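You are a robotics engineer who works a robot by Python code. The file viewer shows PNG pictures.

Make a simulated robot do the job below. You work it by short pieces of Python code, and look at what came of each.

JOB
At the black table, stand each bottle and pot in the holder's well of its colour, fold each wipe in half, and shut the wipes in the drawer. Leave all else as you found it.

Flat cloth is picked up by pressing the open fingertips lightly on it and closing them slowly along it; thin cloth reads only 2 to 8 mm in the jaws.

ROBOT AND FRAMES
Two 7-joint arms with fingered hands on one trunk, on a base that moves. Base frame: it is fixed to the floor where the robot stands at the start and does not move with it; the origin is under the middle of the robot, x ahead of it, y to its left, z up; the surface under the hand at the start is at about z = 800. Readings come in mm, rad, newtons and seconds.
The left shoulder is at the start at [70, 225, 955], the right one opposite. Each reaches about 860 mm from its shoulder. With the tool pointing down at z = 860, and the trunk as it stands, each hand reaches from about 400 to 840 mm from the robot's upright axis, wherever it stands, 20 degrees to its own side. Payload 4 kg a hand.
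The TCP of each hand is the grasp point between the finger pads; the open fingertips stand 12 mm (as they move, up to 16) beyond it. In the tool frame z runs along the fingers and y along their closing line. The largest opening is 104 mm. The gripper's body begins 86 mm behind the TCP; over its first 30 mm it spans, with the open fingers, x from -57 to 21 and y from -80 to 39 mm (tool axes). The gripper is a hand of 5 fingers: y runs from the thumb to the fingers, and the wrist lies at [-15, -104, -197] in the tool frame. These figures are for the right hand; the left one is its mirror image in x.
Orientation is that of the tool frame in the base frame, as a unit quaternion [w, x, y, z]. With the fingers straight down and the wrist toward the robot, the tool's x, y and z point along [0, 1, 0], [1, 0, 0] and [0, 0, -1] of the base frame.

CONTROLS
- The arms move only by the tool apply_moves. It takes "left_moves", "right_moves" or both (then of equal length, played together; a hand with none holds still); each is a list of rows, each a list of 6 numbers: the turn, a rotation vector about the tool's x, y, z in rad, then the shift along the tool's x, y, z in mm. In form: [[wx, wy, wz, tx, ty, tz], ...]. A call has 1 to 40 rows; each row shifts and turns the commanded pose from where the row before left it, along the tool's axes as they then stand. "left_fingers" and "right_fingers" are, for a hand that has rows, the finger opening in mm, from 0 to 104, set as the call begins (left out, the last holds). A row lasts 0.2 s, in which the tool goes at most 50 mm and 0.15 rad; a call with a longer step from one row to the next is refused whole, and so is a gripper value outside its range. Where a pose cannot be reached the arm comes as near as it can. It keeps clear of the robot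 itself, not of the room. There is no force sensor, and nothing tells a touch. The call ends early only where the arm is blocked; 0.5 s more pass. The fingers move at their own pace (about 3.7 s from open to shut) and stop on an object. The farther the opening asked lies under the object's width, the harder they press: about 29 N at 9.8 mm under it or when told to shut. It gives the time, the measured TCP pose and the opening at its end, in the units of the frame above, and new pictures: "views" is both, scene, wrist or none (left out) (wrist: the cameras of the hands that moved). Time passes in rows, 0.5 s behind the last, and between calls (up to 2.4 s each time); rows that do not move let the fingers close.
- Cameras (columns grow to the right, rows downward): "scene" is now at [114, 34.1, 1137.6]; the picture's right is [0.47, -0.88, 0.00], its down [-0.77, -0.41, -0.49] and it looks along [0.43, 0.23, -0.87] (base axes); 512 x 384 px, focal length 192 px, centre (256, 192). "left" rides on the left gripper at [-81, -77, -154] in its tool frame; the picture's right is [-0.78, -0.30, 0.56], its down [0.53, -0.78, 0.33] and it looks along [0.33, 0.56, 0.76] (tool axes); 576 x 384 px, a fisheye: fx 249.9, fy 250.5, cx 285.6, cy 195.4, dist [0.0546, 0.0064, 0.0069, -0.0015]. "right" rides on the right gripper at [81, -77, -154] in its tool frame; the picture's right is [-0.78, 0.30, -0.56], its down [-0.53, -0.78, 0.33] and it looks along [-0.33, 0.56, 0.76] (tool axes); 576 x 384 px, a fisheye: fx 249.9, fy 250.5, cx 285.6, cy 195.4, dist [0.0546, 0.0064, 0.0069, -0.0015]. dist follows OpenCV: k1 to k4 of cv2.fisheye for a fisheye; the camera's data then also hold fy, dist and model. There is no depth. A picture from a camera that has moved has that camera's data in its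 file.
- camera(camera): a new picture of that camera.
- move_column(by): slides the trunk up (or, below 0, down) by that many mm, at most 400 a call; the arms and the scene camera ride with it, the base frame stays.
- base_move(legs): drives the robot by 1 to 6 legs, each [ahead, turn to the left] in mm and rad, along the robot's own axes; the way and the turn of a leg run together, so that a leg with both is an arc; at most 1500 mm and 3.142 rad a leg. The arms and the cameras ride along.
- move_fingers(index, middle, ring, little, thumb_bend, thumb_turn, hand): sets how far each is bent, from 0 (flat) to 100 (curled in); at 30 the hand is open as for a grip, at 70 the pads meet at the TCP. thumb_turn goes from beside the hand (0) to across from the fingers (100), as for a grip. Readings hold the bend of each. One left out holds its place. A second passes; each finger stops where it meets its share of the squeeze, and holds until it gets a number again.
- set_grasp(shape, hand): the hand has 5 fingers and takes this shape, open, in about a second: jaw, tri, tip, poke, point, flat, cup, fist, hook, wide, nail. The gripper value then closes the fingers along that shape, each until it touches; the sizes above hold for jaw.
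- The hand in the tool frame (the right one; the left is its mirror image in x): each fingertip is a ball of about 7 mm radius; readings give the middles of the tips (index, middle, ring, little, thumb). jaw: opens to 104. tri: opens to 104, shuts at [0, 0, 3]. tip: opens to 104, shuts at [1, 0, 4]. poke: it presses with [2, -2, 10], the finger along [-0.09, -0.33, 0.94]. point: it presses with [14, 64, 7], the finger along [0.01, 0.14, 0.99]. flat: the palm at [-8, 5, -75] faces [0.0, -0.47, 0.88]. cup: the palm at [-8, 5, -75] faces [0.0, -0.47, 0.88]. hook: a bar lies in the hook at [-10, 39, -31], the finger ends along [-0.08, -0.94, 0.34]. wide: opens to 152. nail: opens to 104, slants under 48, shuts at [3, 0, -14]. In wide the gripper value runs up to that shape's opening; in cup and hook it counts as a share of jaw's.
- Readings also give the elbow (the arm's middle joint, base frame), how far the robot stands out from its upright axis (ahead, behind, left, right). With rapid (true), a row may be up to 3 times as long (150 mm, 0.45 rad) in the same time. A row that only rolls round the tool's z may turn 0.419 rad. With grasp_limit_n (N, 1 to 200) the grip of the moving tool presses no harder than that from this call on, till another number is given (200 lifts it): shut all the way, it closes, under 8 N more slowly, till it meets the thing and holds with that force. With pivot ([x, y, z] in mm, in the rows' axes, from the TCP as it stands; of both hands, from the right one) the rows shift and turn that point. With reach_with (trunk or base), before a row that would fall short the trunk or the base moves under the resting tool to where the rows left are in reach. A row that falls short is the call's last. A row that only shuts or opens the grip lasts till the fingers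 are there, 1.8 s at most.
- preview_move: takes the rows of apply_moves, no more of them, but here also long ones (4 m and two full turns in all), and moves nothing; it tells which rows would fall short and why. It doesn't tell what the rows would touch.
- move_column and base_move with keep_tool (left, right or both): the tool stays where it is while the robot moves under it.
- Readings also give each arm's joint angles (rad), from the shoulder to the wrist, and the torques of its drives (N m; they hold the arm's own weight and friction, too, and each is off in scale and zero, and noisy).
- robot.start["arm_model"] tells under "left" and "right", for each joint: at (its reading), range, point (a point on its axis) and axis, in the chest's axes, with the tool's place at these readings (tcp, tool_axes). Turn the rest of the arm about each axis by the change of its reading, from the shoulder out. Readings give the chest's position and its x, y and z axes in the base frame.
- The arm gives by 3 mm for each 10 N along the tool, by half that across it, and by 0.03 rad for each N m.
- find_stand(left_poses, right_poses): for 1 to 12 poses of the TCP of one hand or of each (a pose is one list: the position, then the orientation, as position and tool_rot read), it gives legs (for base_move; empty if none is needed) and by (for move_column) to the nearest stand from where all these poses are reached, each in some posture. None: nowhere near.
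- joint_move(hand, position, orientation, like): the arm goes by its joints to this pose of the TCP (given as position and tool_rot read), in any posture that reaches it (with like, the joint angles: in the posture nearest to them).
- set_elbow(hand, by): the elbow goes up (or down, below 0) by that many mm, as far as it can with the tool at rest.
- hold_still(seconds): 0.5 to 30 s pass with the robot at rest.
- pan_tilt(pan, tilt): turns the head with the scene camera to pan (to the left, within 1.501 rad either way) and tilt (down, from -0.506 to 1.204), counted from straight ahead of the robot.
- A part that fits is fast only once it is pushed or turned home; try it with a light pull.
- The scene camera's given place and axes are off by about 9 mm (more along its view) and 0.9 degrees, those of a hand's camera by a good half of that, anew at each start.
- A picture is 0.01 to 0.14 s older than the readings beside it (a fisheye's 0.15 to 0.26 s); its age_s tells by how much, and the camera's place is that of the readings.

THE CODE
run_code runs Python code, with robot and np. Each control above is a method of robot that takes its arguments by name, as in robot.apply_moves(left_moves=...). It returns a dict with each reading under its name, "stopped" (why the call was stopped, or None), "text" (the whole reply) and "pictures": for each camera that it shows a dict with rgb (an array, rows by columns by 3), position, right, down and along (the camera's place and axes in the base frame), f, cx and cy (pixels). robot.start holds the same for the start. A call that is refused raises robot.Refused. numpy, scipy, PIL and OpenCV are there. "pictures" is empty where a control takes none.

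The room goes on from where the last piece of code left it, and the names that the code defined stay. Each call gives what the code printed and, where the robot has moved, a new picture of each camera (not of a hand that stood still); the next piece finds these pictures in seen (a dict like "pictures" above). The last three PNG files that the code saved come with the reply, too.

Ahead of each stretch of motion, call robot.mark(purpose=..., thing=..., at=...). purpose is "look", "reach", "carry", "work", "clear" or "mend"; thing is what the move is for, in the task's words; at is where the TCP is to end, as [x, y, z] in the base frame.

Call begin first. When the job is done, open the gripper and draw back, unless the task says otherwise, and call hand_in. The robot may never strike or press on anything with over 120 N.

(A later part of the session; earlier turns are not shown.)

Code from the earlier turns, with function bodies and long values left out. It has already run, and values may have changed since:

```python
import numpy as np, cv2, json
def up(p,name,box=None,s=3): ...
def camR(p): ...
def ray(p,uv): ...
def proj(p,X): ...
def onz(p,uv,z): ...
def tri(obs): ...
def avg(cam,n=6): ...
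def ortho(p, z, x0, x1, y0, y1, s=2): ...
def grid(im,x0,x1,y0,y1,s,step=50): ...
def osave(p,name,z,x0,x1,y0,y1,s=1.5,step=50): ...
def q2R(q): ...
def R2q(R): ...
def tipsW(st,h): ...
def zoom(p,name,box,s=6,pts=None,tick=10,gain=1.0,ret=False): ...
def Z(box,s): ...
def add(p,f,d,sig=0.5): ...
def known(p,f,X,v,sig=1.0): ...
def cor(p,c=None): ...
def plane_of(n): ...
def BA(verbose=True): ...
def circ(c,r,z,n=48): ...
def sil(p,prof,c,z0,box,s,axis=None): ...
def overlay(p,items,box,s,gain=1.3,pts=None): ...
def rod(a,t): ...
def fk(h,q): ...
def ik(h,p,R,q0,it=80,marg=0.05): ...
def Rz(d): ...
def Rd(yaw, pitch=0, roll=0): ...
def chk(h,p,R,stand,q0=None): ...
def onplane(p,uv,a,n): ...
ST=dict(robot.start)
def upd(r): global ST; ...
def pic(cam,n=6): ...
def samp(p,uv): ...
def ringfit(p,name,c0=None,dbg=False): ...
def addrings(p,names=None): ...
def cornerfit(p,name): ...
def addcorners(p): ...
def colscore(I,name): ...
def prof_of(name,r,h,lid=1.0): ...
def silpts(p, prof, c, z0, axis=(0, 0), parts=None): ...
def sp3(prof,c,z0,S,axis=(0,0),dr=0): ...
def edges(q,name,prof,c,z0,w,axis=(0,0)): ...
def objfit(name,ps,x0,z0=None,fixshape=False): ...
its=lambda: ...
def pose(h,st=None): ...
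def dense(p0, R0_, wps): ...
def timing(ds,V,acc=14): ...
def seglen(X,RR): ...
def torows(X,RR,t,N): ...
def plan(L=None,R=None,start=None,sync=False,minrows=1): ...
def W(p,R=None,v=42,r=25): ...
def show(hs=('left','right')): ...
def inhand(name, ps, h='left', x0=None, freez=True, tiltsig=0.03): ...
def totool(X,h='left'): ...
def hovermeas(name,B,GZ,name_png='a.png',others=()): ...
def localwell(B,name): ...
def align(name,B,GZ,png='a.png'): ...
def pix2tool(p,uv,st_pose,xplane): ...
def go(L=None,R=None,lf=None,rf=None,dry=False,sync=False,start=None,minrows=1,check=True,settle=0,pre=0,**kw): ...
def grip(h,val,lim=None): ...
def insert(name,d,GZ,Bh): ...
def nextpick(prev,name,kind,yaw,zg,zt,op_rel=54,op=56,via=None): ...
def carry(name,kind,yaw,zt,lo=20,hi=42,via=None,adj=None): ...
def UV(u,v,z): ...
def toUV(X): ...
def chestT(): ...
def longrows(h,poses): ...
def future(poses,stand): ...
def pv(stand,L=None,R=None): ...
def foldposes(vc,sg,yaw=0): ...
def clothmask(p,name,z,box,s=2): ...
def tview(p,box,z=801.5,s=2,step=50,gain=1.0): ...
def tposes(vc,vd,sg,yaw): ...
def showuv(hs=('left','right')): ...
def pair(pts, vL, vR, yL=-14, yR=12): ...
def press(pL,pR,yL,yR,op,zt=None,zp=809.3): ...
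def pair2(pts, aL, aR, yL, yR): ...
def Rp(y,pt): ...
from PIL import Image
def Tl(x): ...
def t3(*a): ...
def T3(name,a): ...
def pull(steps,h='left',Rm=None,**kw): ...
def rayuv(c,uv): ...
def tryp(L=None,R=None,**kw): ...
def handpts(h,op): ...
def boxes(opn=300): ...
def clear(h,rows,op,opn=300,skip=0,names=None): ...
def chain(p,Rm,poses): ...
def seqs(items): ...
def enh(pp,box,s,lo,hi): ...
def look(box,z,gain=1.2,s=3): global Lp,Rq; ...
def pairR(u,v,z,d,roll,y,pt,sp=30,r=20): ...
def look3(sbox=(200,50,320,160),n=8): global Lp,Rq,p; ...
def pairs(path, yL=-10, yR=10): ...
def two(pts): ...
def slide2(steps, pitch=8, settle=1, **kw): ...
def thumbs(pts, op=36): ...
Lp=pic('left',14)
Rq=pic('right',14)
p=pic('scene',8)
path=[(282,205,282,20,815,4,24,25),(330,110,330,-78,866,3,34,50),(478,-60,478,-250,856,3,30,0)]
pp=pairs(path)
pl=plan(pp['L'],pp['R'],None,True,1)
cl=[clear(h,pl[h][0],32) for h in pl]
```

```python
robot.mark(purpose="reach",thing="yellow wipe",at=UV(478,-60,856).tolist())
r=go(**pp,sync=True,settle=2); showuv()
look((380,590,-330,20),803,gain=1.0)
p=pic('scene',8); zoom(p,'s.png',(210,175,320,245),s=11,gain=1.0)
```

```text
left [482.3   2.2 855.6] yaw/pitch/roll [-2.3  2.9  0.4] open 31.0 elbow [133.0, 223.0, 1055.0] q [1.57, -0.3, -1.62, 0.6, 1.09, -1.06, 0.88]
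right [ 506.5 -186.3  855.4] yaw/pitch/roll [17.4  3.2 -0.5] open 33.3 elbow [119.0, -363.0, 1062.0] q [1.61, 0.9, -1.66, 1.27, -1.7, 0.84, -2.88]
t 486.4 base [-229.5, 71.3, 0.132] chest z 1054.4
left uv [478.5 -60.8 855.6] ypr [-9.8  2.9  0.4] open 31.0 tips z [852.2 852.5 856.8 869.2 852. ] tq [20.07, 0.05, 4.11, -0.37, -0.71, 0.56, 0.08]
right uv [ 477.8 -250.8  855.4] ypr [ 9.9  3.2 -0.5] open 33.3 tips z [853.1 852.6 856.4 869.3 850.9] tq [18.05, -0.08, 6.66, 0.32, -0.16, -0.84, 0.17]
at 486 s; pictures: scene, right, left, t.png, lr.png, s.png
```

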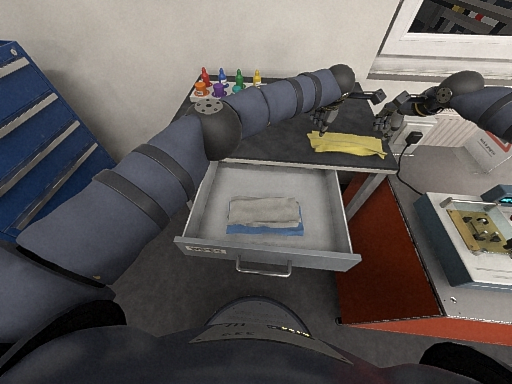

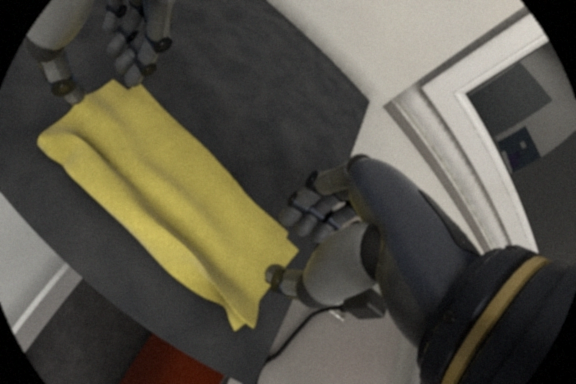

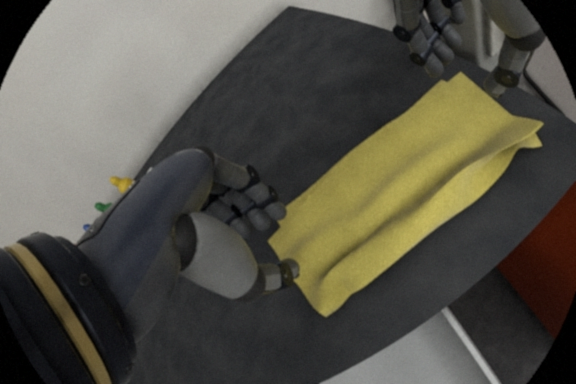

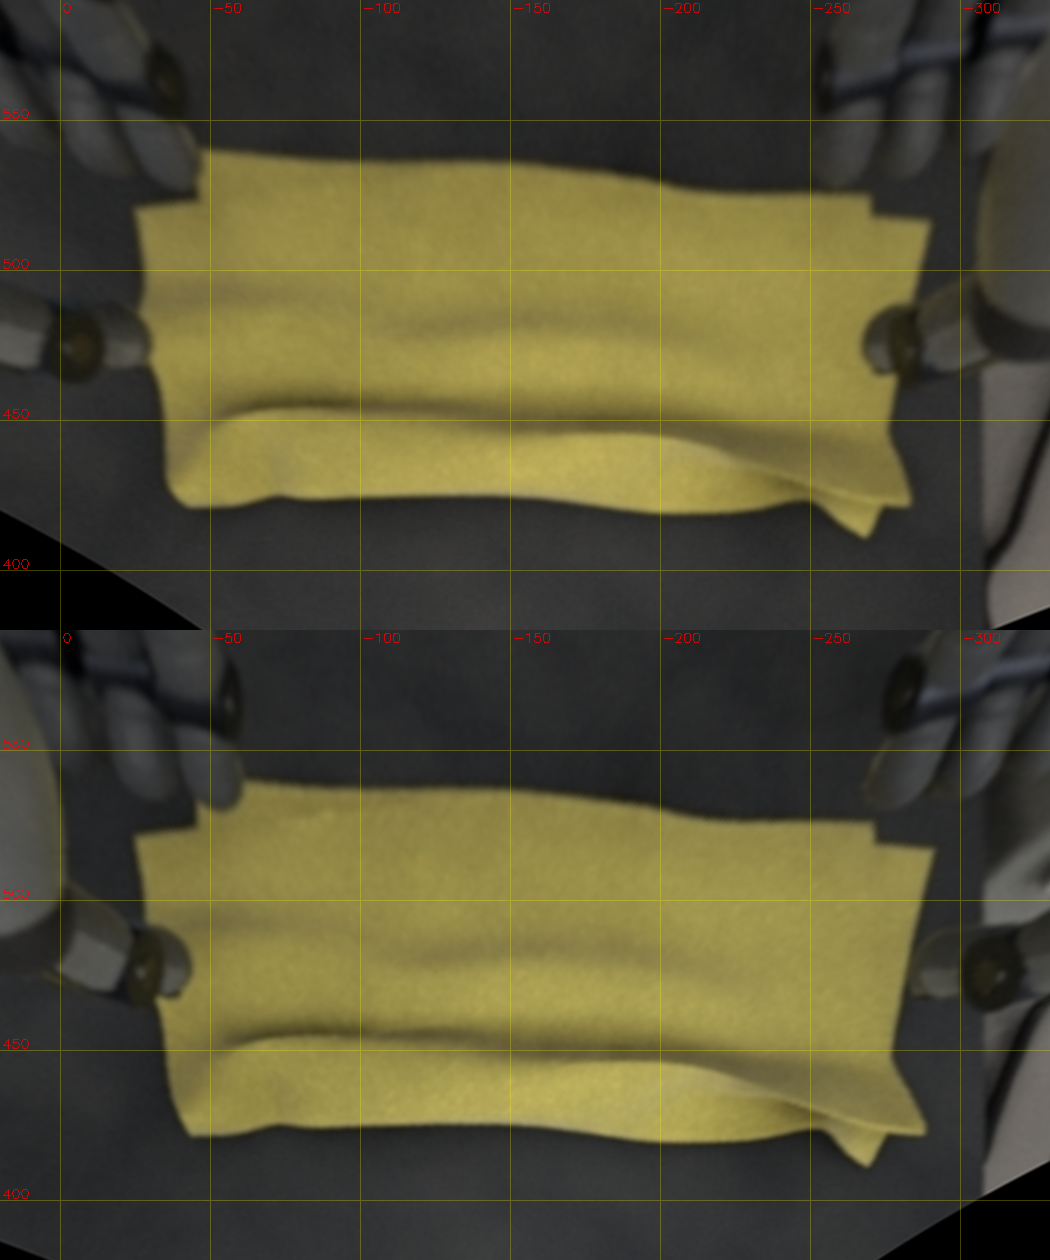

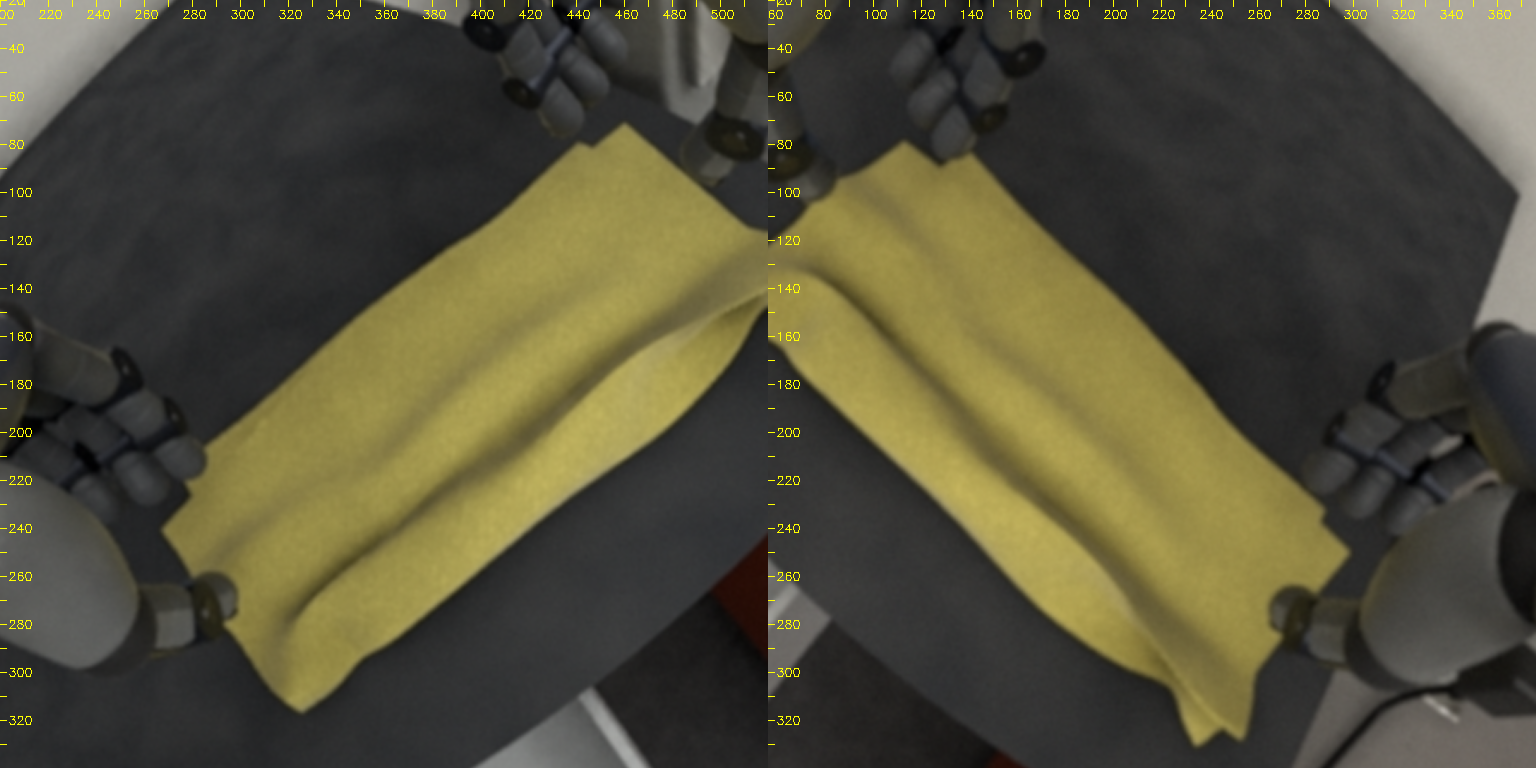

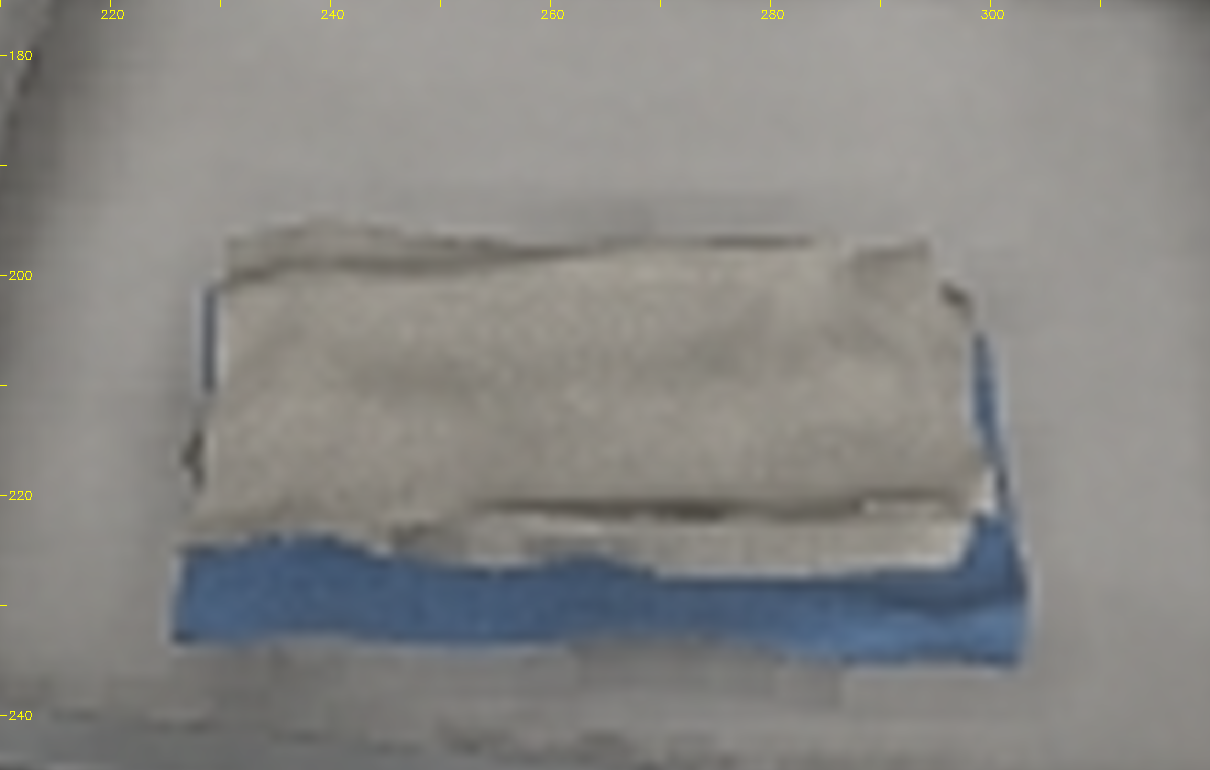

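```python
Lp=pic('left',20); Rq=pic('right',20)
def hp(pp,box,s,sig=6,k=9):
    x0,y0,x1,y1=box; im=pp['rgb'].astype(float).mean(2)
    m=(im>75).astype(float)
    lo=cv2.GaussianBlur(im*m,(0,0),sig)/np.maximum(cv2.GaussianBlur(m,(0,0),sig),1e-3)
    d=(cv2.GaussianBlur(im,(0,0),0.7)-lo)*k+128
    d=cv2.resize(np.clip(d[y0:y1,x0:x1],0,255),None,fx=s,fy=s,interpolation=cv2.INTER_CUBIC)
    im=np.dstack([np.clip(d,0,255)]*3).astype(np.uint8).copy()
    for x in range((x0//20+1)*20,x1,20): cv2.putText(im,str(x),(int((x-x0)*s)-10,12),0,0.4,(255,60,60),1)
    for y in range((y0//20+1)*20,y1,20): cv2.putText(im,str(y),(0,int((y-y0)*s)+4),0,0.4,(255,60,60),1)
    return im
Image.fromarray(hp(Lp,(255,60,555,325),4,k=16)).save('y1.png')
Image.fromarray(hp(Rq,(25,70,310,340),4,k=16)).save('y2.png')
```

```text
at 486 s; pictures: y1.png, y2.png
```

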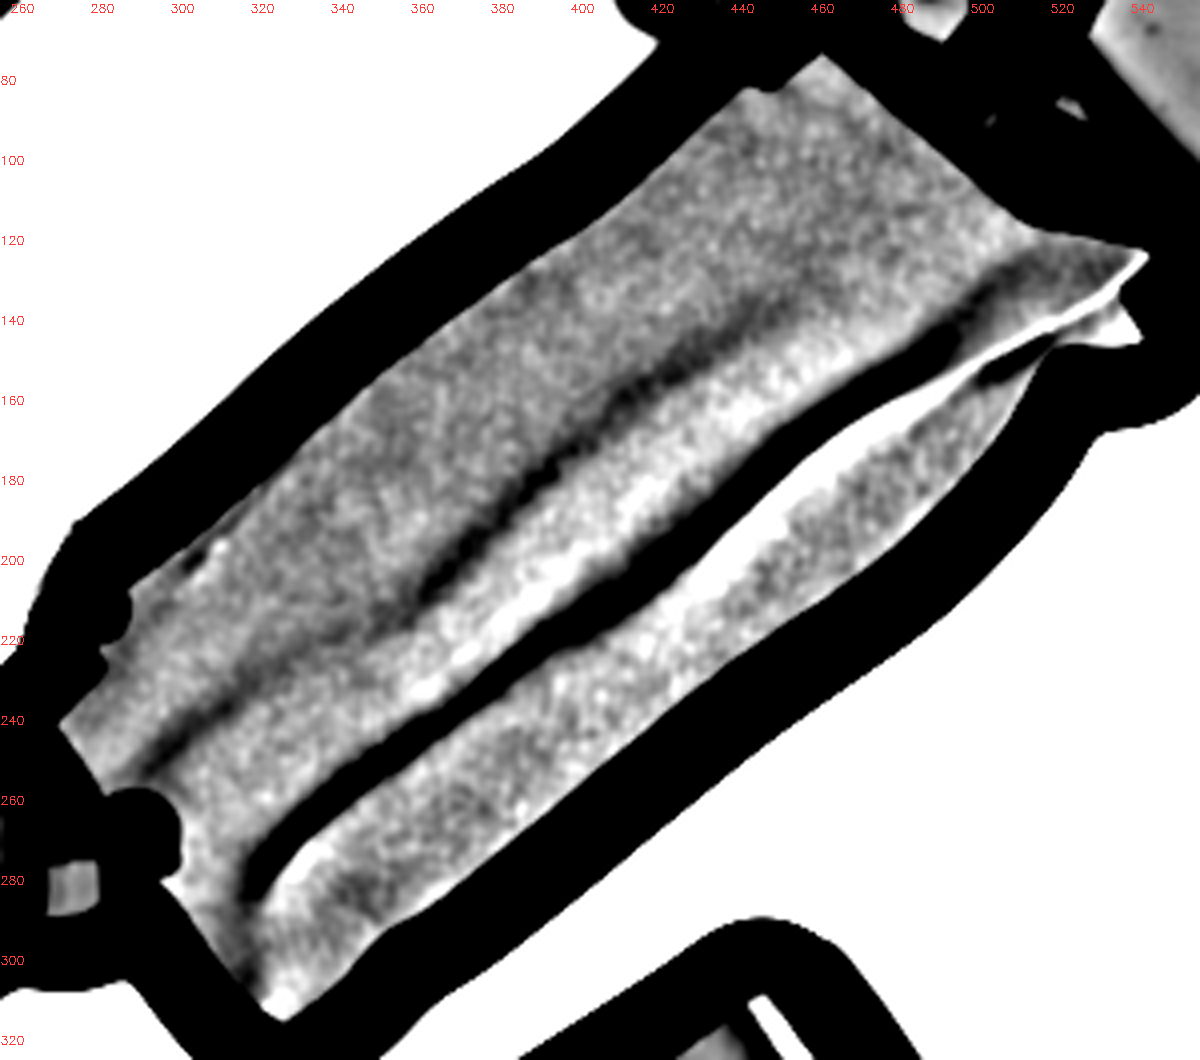

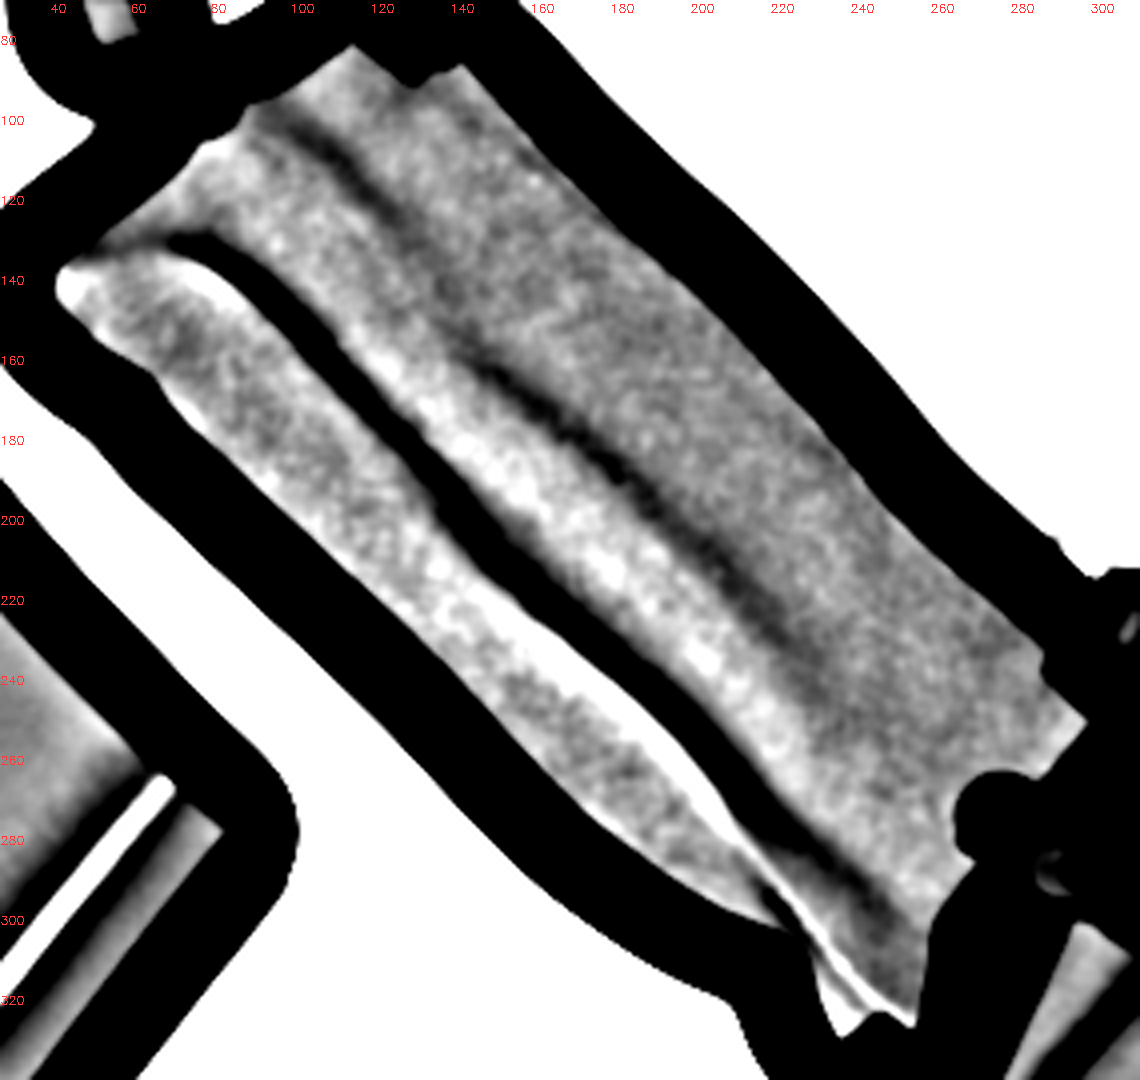

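```python
for pt in (10,16,22):
    pts=[(497,-62,824,496,-245,824,pt,14,6),(497,-62,812,496,-245,812,pt,7,0),(497,-62,807.0,496,-245,807.0,pt,3,0)]
    pp2=thumbs(pts+[(512.5,-81,807,490,-262,807,pt,4,0)],op=31); print(pt,tryp(pp2['L'],pp2['R'],sync=True))
```

```text
10 (14, "left hand would fall short: row 3, 4, 5, 9, 10, 11, 12, 13, 14 (row 3: the arm would meet the robot's body; short by 10.0 mm and 0.017 rad; no clear posture reaches the last pose from here; it does with the base 100.0 mm ahead and 0.0 to the left; with reach_with the robot looks for a place from which the rows are in reach)")
16 (16, "left hand would fall short: row 11, 12, 13, 14, 15, 16 (row 11: the arm would meet the robot's body; short by 4.0 mm and 0.0 rad; no clear posture reaches the last pose from here; it does with the base 100.0 mm ahead and 0.0 to the left; with reach_with the robot looks for a place from which the rows are in reach)")
22 (18, "left hand would fall short: row 16, 17, 18 (row 16: the arm would meet the robot's body; short by 4.0 mm and 0.0 rad; no clear posture reaches the last pose from here; it does with the base 100.0 mm ahead and 0.0 to the left; with reach_with the robot looks for a place from which the rows are in reach)")
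at 486 s; pictures: scene
```

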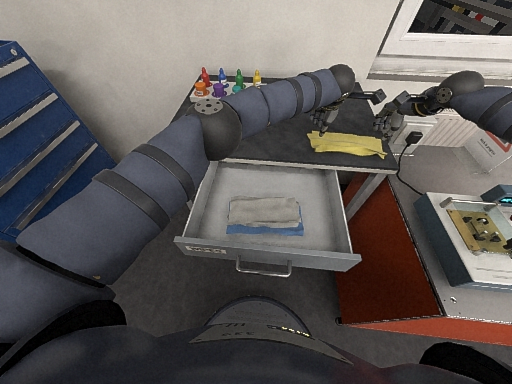

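```python
for pt in (10,14,18):
    pts=[(474,-60,824,474,-245,824,pt,14,6),(474,-60,812,474,-245,812,pt,7,0),(474,-60,807.0,474,-245,807.0,pt,3,0)]
    pp2=thumbs(pts+[(490,-76,807,468,-259,807,pt,4,0)],op=31); print(pt,tryp(pp2['L'],pp2['R'],sync=True))
for pt in (0,3):
    pp3=two([(425,-70,840,412,-256,840,pt,14,0),(425,-70,811,412,-256,811,pt,8,0),(442,-72,811,428,-254,811,pt,8,0)]); print(pt,tryp(pp3['L'],pp3['R'],sync=True))
```

```text
10 (13, "left hand would fall short: row 10, 11, 12, 13 (row 10: the arm would meet the robot's body; short by 4.0 mm and 0.0 rad; no clear posture reaches the last pose from here; it does with the base 100.0 mm ahead and 0.0 to the left; it does with the tool turned by [-0.384, -0.349, -0.07] rad about the base axes; with reach_with the")
14 (15, "left hand would fall short: row 14, 15 (row 14: the arm would meet the robot's body; short by 4.0 mm and 0.0 rad; no clear posture reaches the last pose from here; it does with the base 100.0 mm ahead and 0.0 to the left; it does with the tool turned by [-0.367, -0.349, -0.105] rad about the base axes; with reach_with the robot ")
18 (16, 'every row is in reach')
0 (12, 'every row is in reach')
3 (12, 'every row is in reach')
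at 486 s; pictures: scene
```

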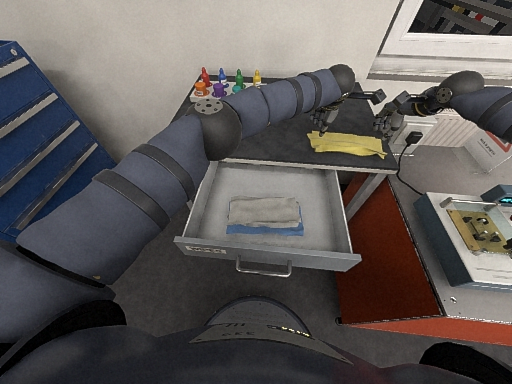

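```python
pt=20
pts=[(474,-60,824,474,-245,824,pt,14,6),(474,-60,812,474,-245,812,pt,7,0),(474,-60,807.2,474,-245,807.2,pt,3,0)]
pp=thumbs(pts,op=31)
robot.mark(purpose="work",thing="yellow wipe",at=UV(510,-80,818).tolist())
r=go(**pp,sync=True); showuv()
r=slide2([((16/8,-17/8,0),(-6/8,-15/8,0))]*3,pitch=pt,settle=1)
for h in ('left','right'): print(h,[toUV(x).round(1).tolist() for x in tipsW(ST,h)][4])
look((380,590,-330,20),803,gain=1.0)
```

```text
left [497.7   1.2 820.6] yaw/pitch/roll [-3.5 19.7  3.8] open 31.1 elbow [134.0, 248.0, 1006.0] q [1.42, -0.22, -1.61, 0.83, 0.53, -0.99, 1.21]
right [ 520.6 -174.4  821.1] yaw/pitch/roll [17.8 19.8 -3.3] open 33.7 elbow [101.0, -381.0, 1030.0] q [1.46, 0.97, -1.66, 1.43, -2.21, 0.5, -2.48]
t 489.1 base [-229.5, 71.3, 0.13] chest z 1054.0
left uv [493.6 -63.8 820.6] ypr [-11.   19.7   3.8] open 31.1 tips z [823.7 825.  830.4 843.2 809.7] tq [17.37, -1.25, 4.62, -0.37, -0.45, 0.17, 0.0]
right uv [ 493.4 -240.9  821.1] ypr [10.3 19.8 -3.3] open 33.7 tips z [825.4 825.6 830.2 843.6 810.6] tq [14.83, -0.03, 5.4, 0.44, -0.07, -0.52, 0.08]
None
left uv [498.8 -69.5 820.9] ypr [-10.9  19.5   3.8] open 31.3 tips z [824.  825.2 830.7 843.4 810.5] tq [16.13, -2.5, 3.7, 0.41, -0.49, 0.64, 0.18]
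right uv [ 492.1 -244.3  821. ] ypr [10.5 19.7 -3.2] open 34.0 tips z [825.3 825.4 830.  843.5 810.4] tq [14.2, 2.17, 5.17, 0.11, -0.16, -0.05, 0.06]
left [478.2, -63.8, 810.5]
right [471.3, -246.9, 810.4]
at 491 s; pictures: scene, right, left, t.png, lr.png
```

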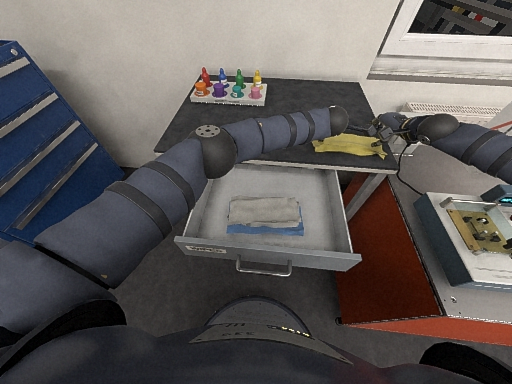

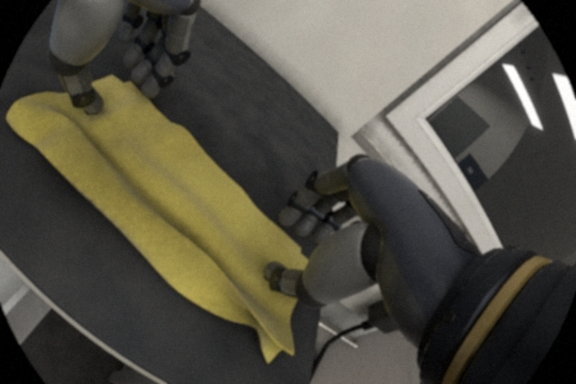

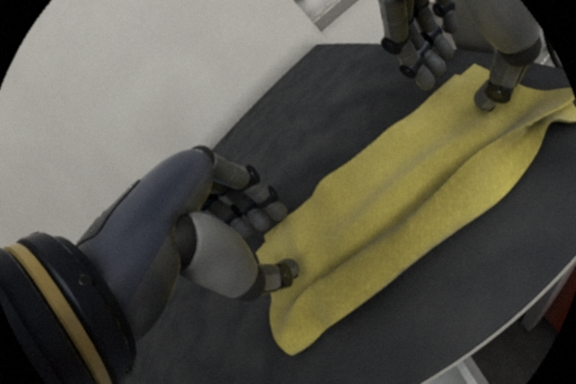

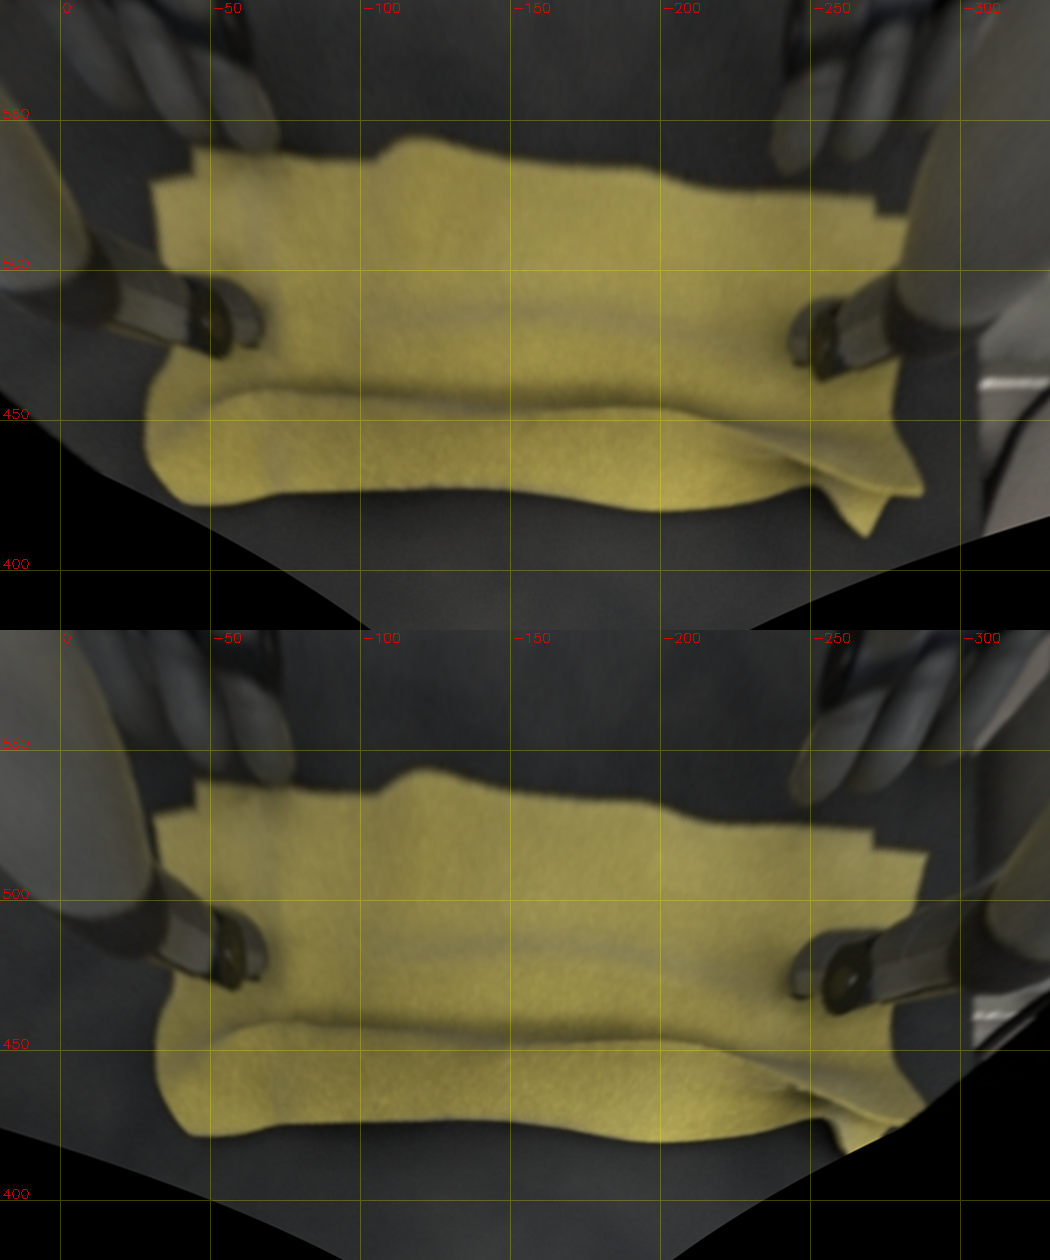

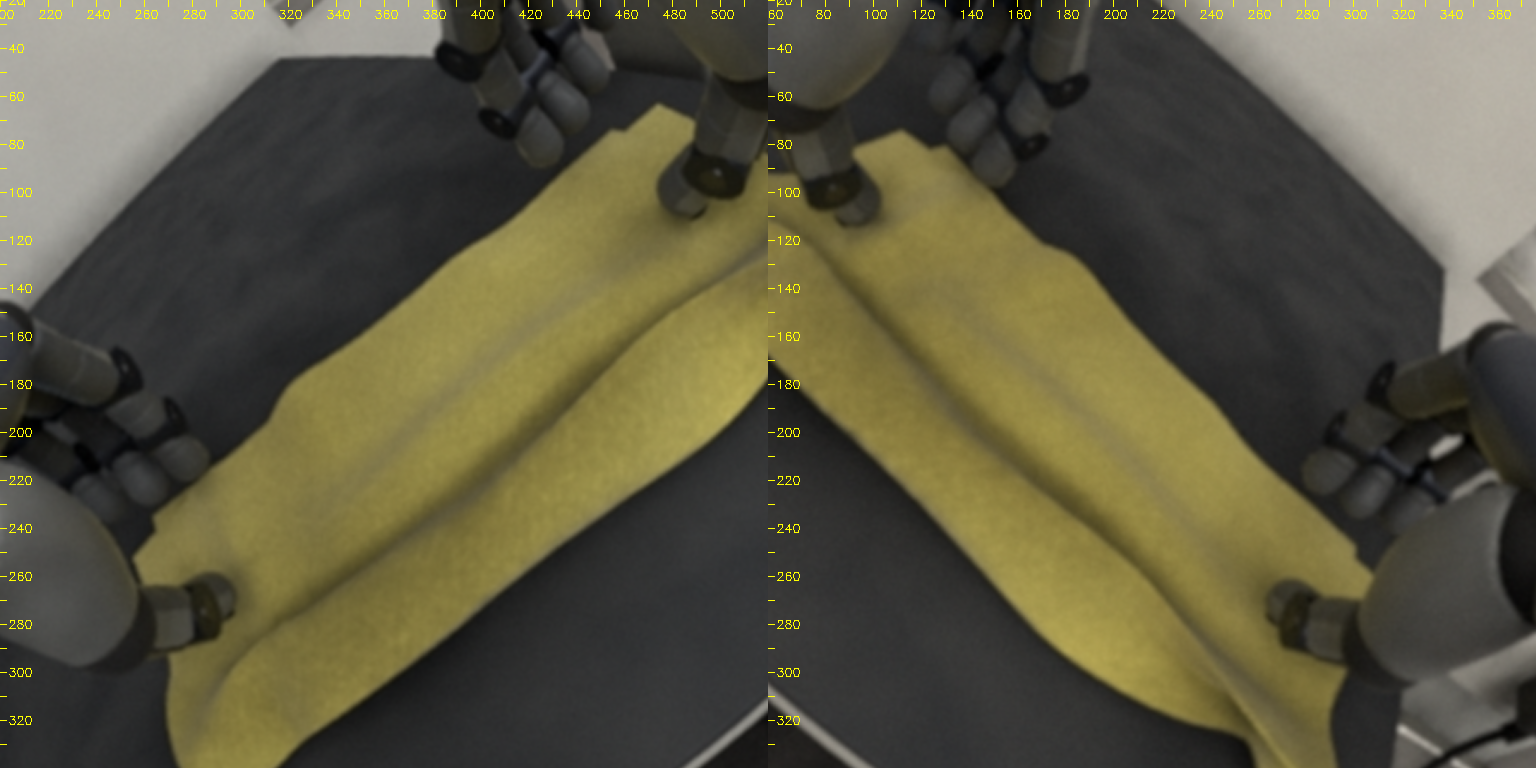

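```python
r=slide2([((11/6,-13/6,0),(-5/6,-17/6,0))]*6,pitch=pt,settle=1)
for h in ('left','right'): print(h,[toUV(x).round(1).tolist() for x in tipsW(ST,h)][4])
look((380,590,-330,20),803,gain=1.0)
p=pic('scene',8); zoom(p,'s.png',(295,110,405,175),s=11,gain=1.0)
```

```text
None
left uv [510.4 -82.2 821. ] ypr [-11.   19.4   3.9] open 31.3 tips z [824.  825.3 830.8 843.6 810.7] tq [15.95, -1.31, 3.13, 0.98, -0.55, 0.57, 0.19]
right uv [ 486.5 -260.9  822.6] ypr [10.5 19.8 -3.5] open 33.1 tips z [826.9 827.1 831.8 845.2 810.9] tq [12.94, 2.85, 4.62, 0.09, -0.47, 0.01, 0.06]
left [489.2, -78.1, 810.7]
right [463.6, -265.4, 810.9]
at 492 s; pictures: scene, right, left, t.png, lr.png, s.png
```

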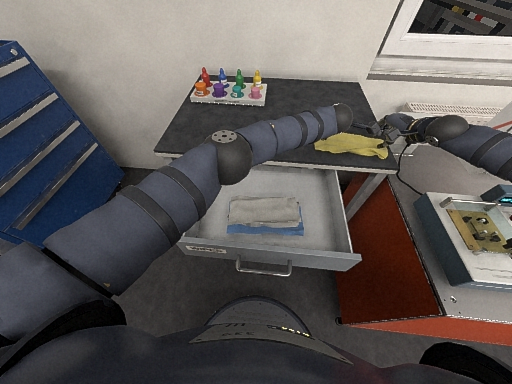

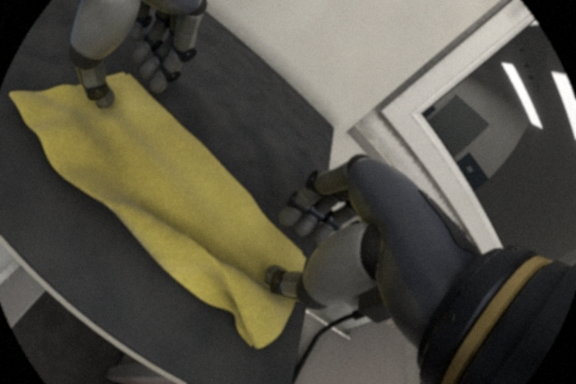

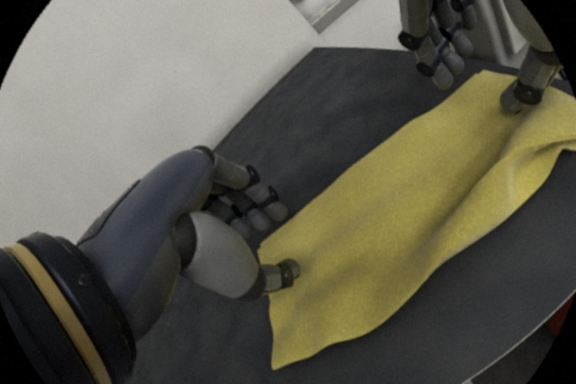

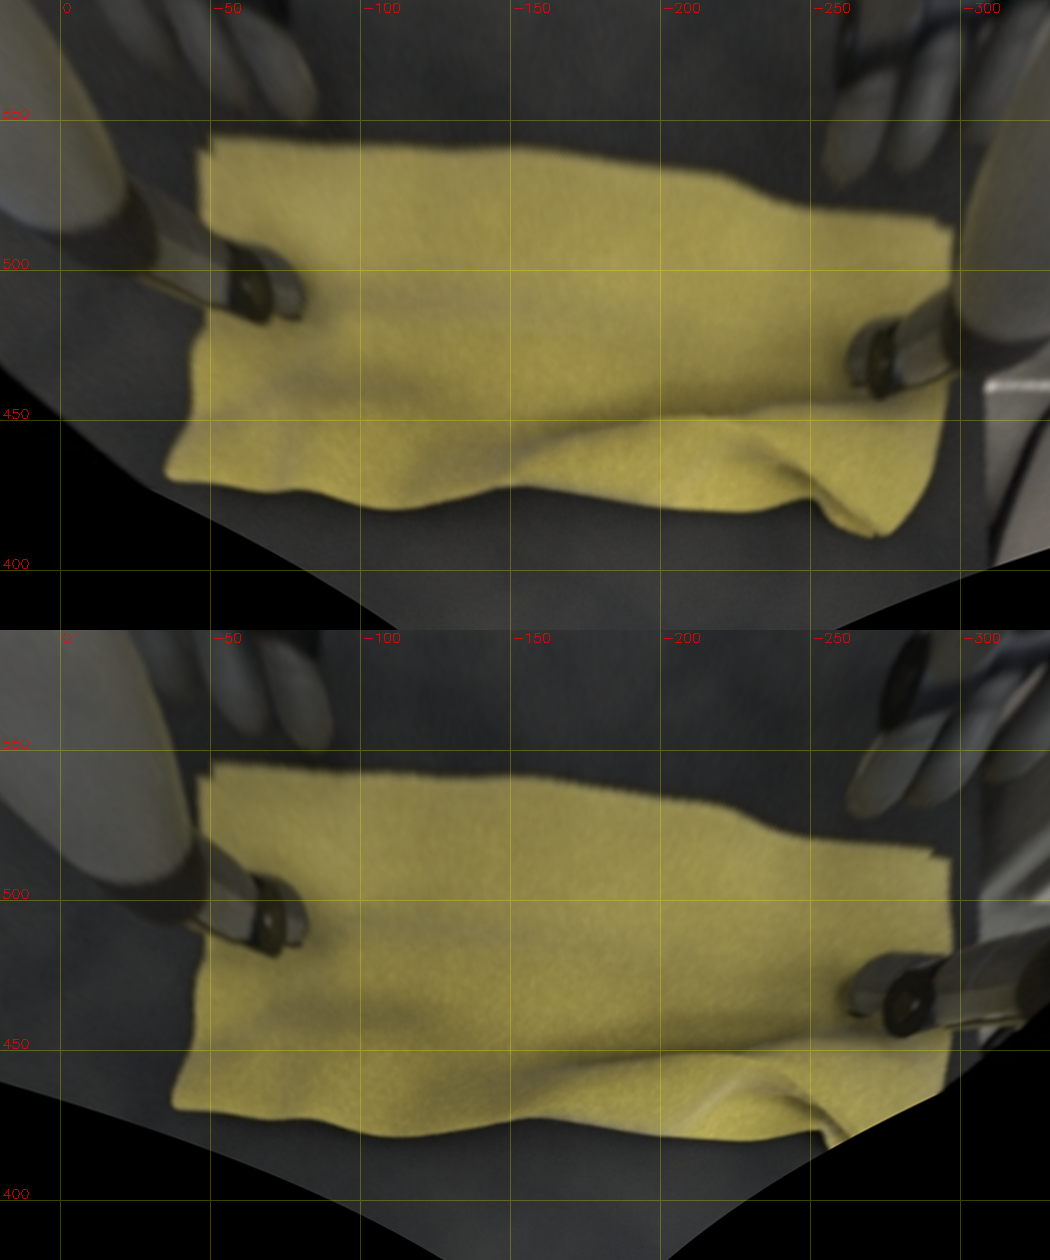

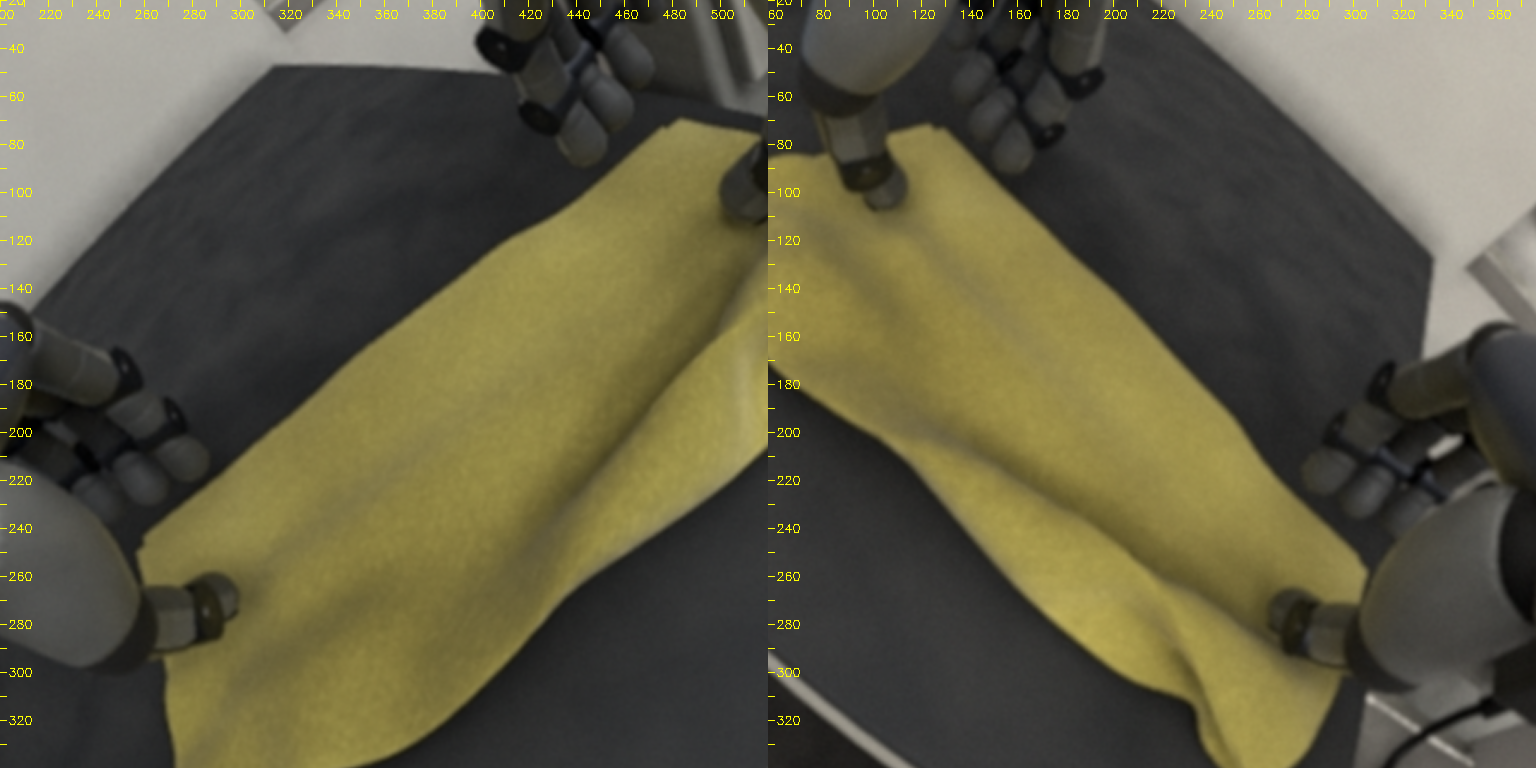

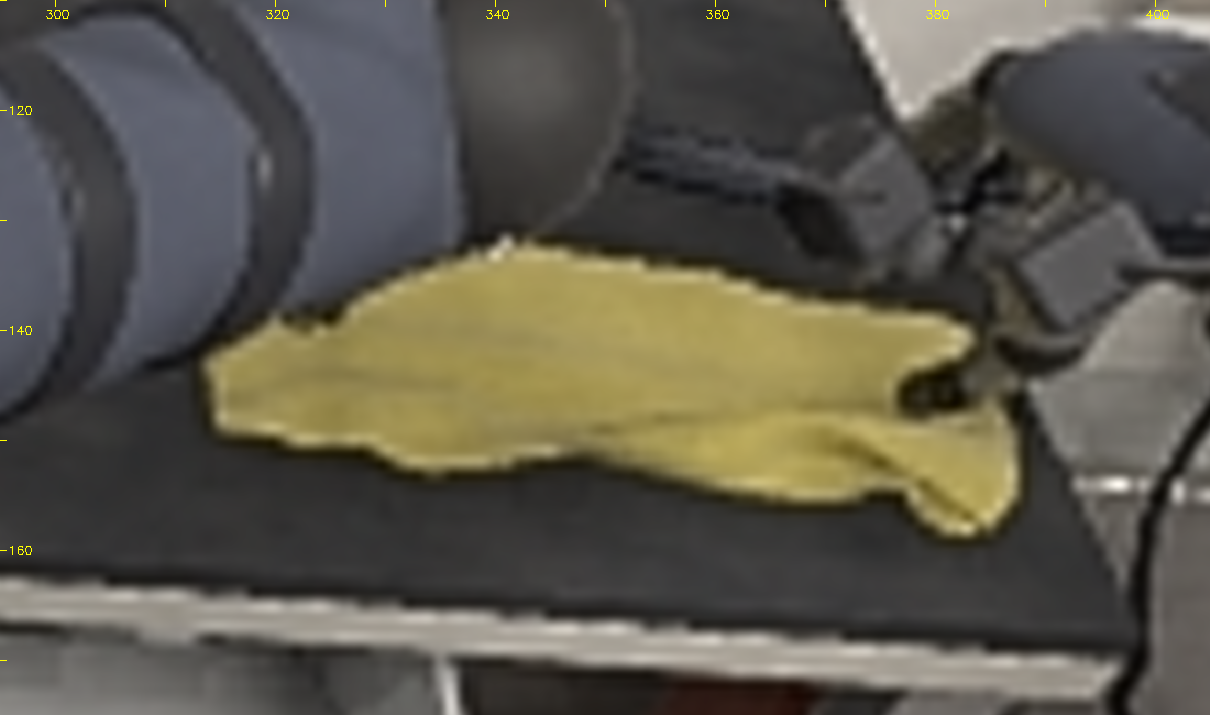

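```python
pts=[(505,-80,842,484,-260,844,17,10,8),(436,-70,842,420,-258,844,4,18,10),(431,-70,824,416,-258,826,2,9,0),(431,-70,811.3,416,-258,812,2,4,0)]
pp=two(pts); print(tryp(pp['L'],pp['R'],sync=True))
robot.mark(purpose="reach",thing="yellow wipe",at=UV(446,-72,812).tolist())
r=go(**pp,sync=True,settle=2); showuv()
for h in ('left','right'): print(h,[toUV(x).round(1).tolist() for x in tipsW(ST,h)])
look((370,570,-330,20),803,gain=1.0)
```

```text
(13, 'every row is in reach')
left [437.3 -14.2 812.8] yaw/pitch/roll [-2.3  2.4 -0.2] open 34.0 elbow [135.0, 250.0, 1008.0] q [1.42, -0.22, -1.48, 0.89, 0.8, -1.18, 1.04]
right [ 447.1 -204.6  813.2] yaw/pitch/roll [17.6  2.1 -0.6] open 32.6 elbow [79.0, -402.0, 1054.0] q [1.58, 1.07, -1.74, 1.52, -1.81, 0.77, -2.74]
t 495.7 base [-229.5, 71.3, 0.13] chest z 1054.2
left uv [431.7 -71.2 812.8] ypr [-9.8  2.4 -0.2] open 34.0 tips z [809.3 809.4 813.5 825.7 809.8] tq [15.08, -0.85, 3.89, 0.75, -0.28, -0.04, -0.04]
right uv [ 416.6 -261.2  813.2] ypr [10.1  2.1 -0.6] open 32.6 tips z [810.4 810.  813.8 826.7 809.3] tq [10.53, -0.5, 3.69, 1.07, 0.18, -0.03, 0.17]
left [[453.4, -80.3, 809.3], [456.5, -64.5, 809.4], [460.6, -47.0, 813.5], [463.7, -33.1, 825.7], [408.2, -67.2, 809.8]]
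right [[439.0, -251.9, 810.4], [441.4, -268.3, 810.0], [445.1, -283.2, 813.8], [449.3, -299.5, 826.7], [393.2, -264.9, 809.3]]
at 496 s; pictures: scene, right, left, t.png, lr.png
```

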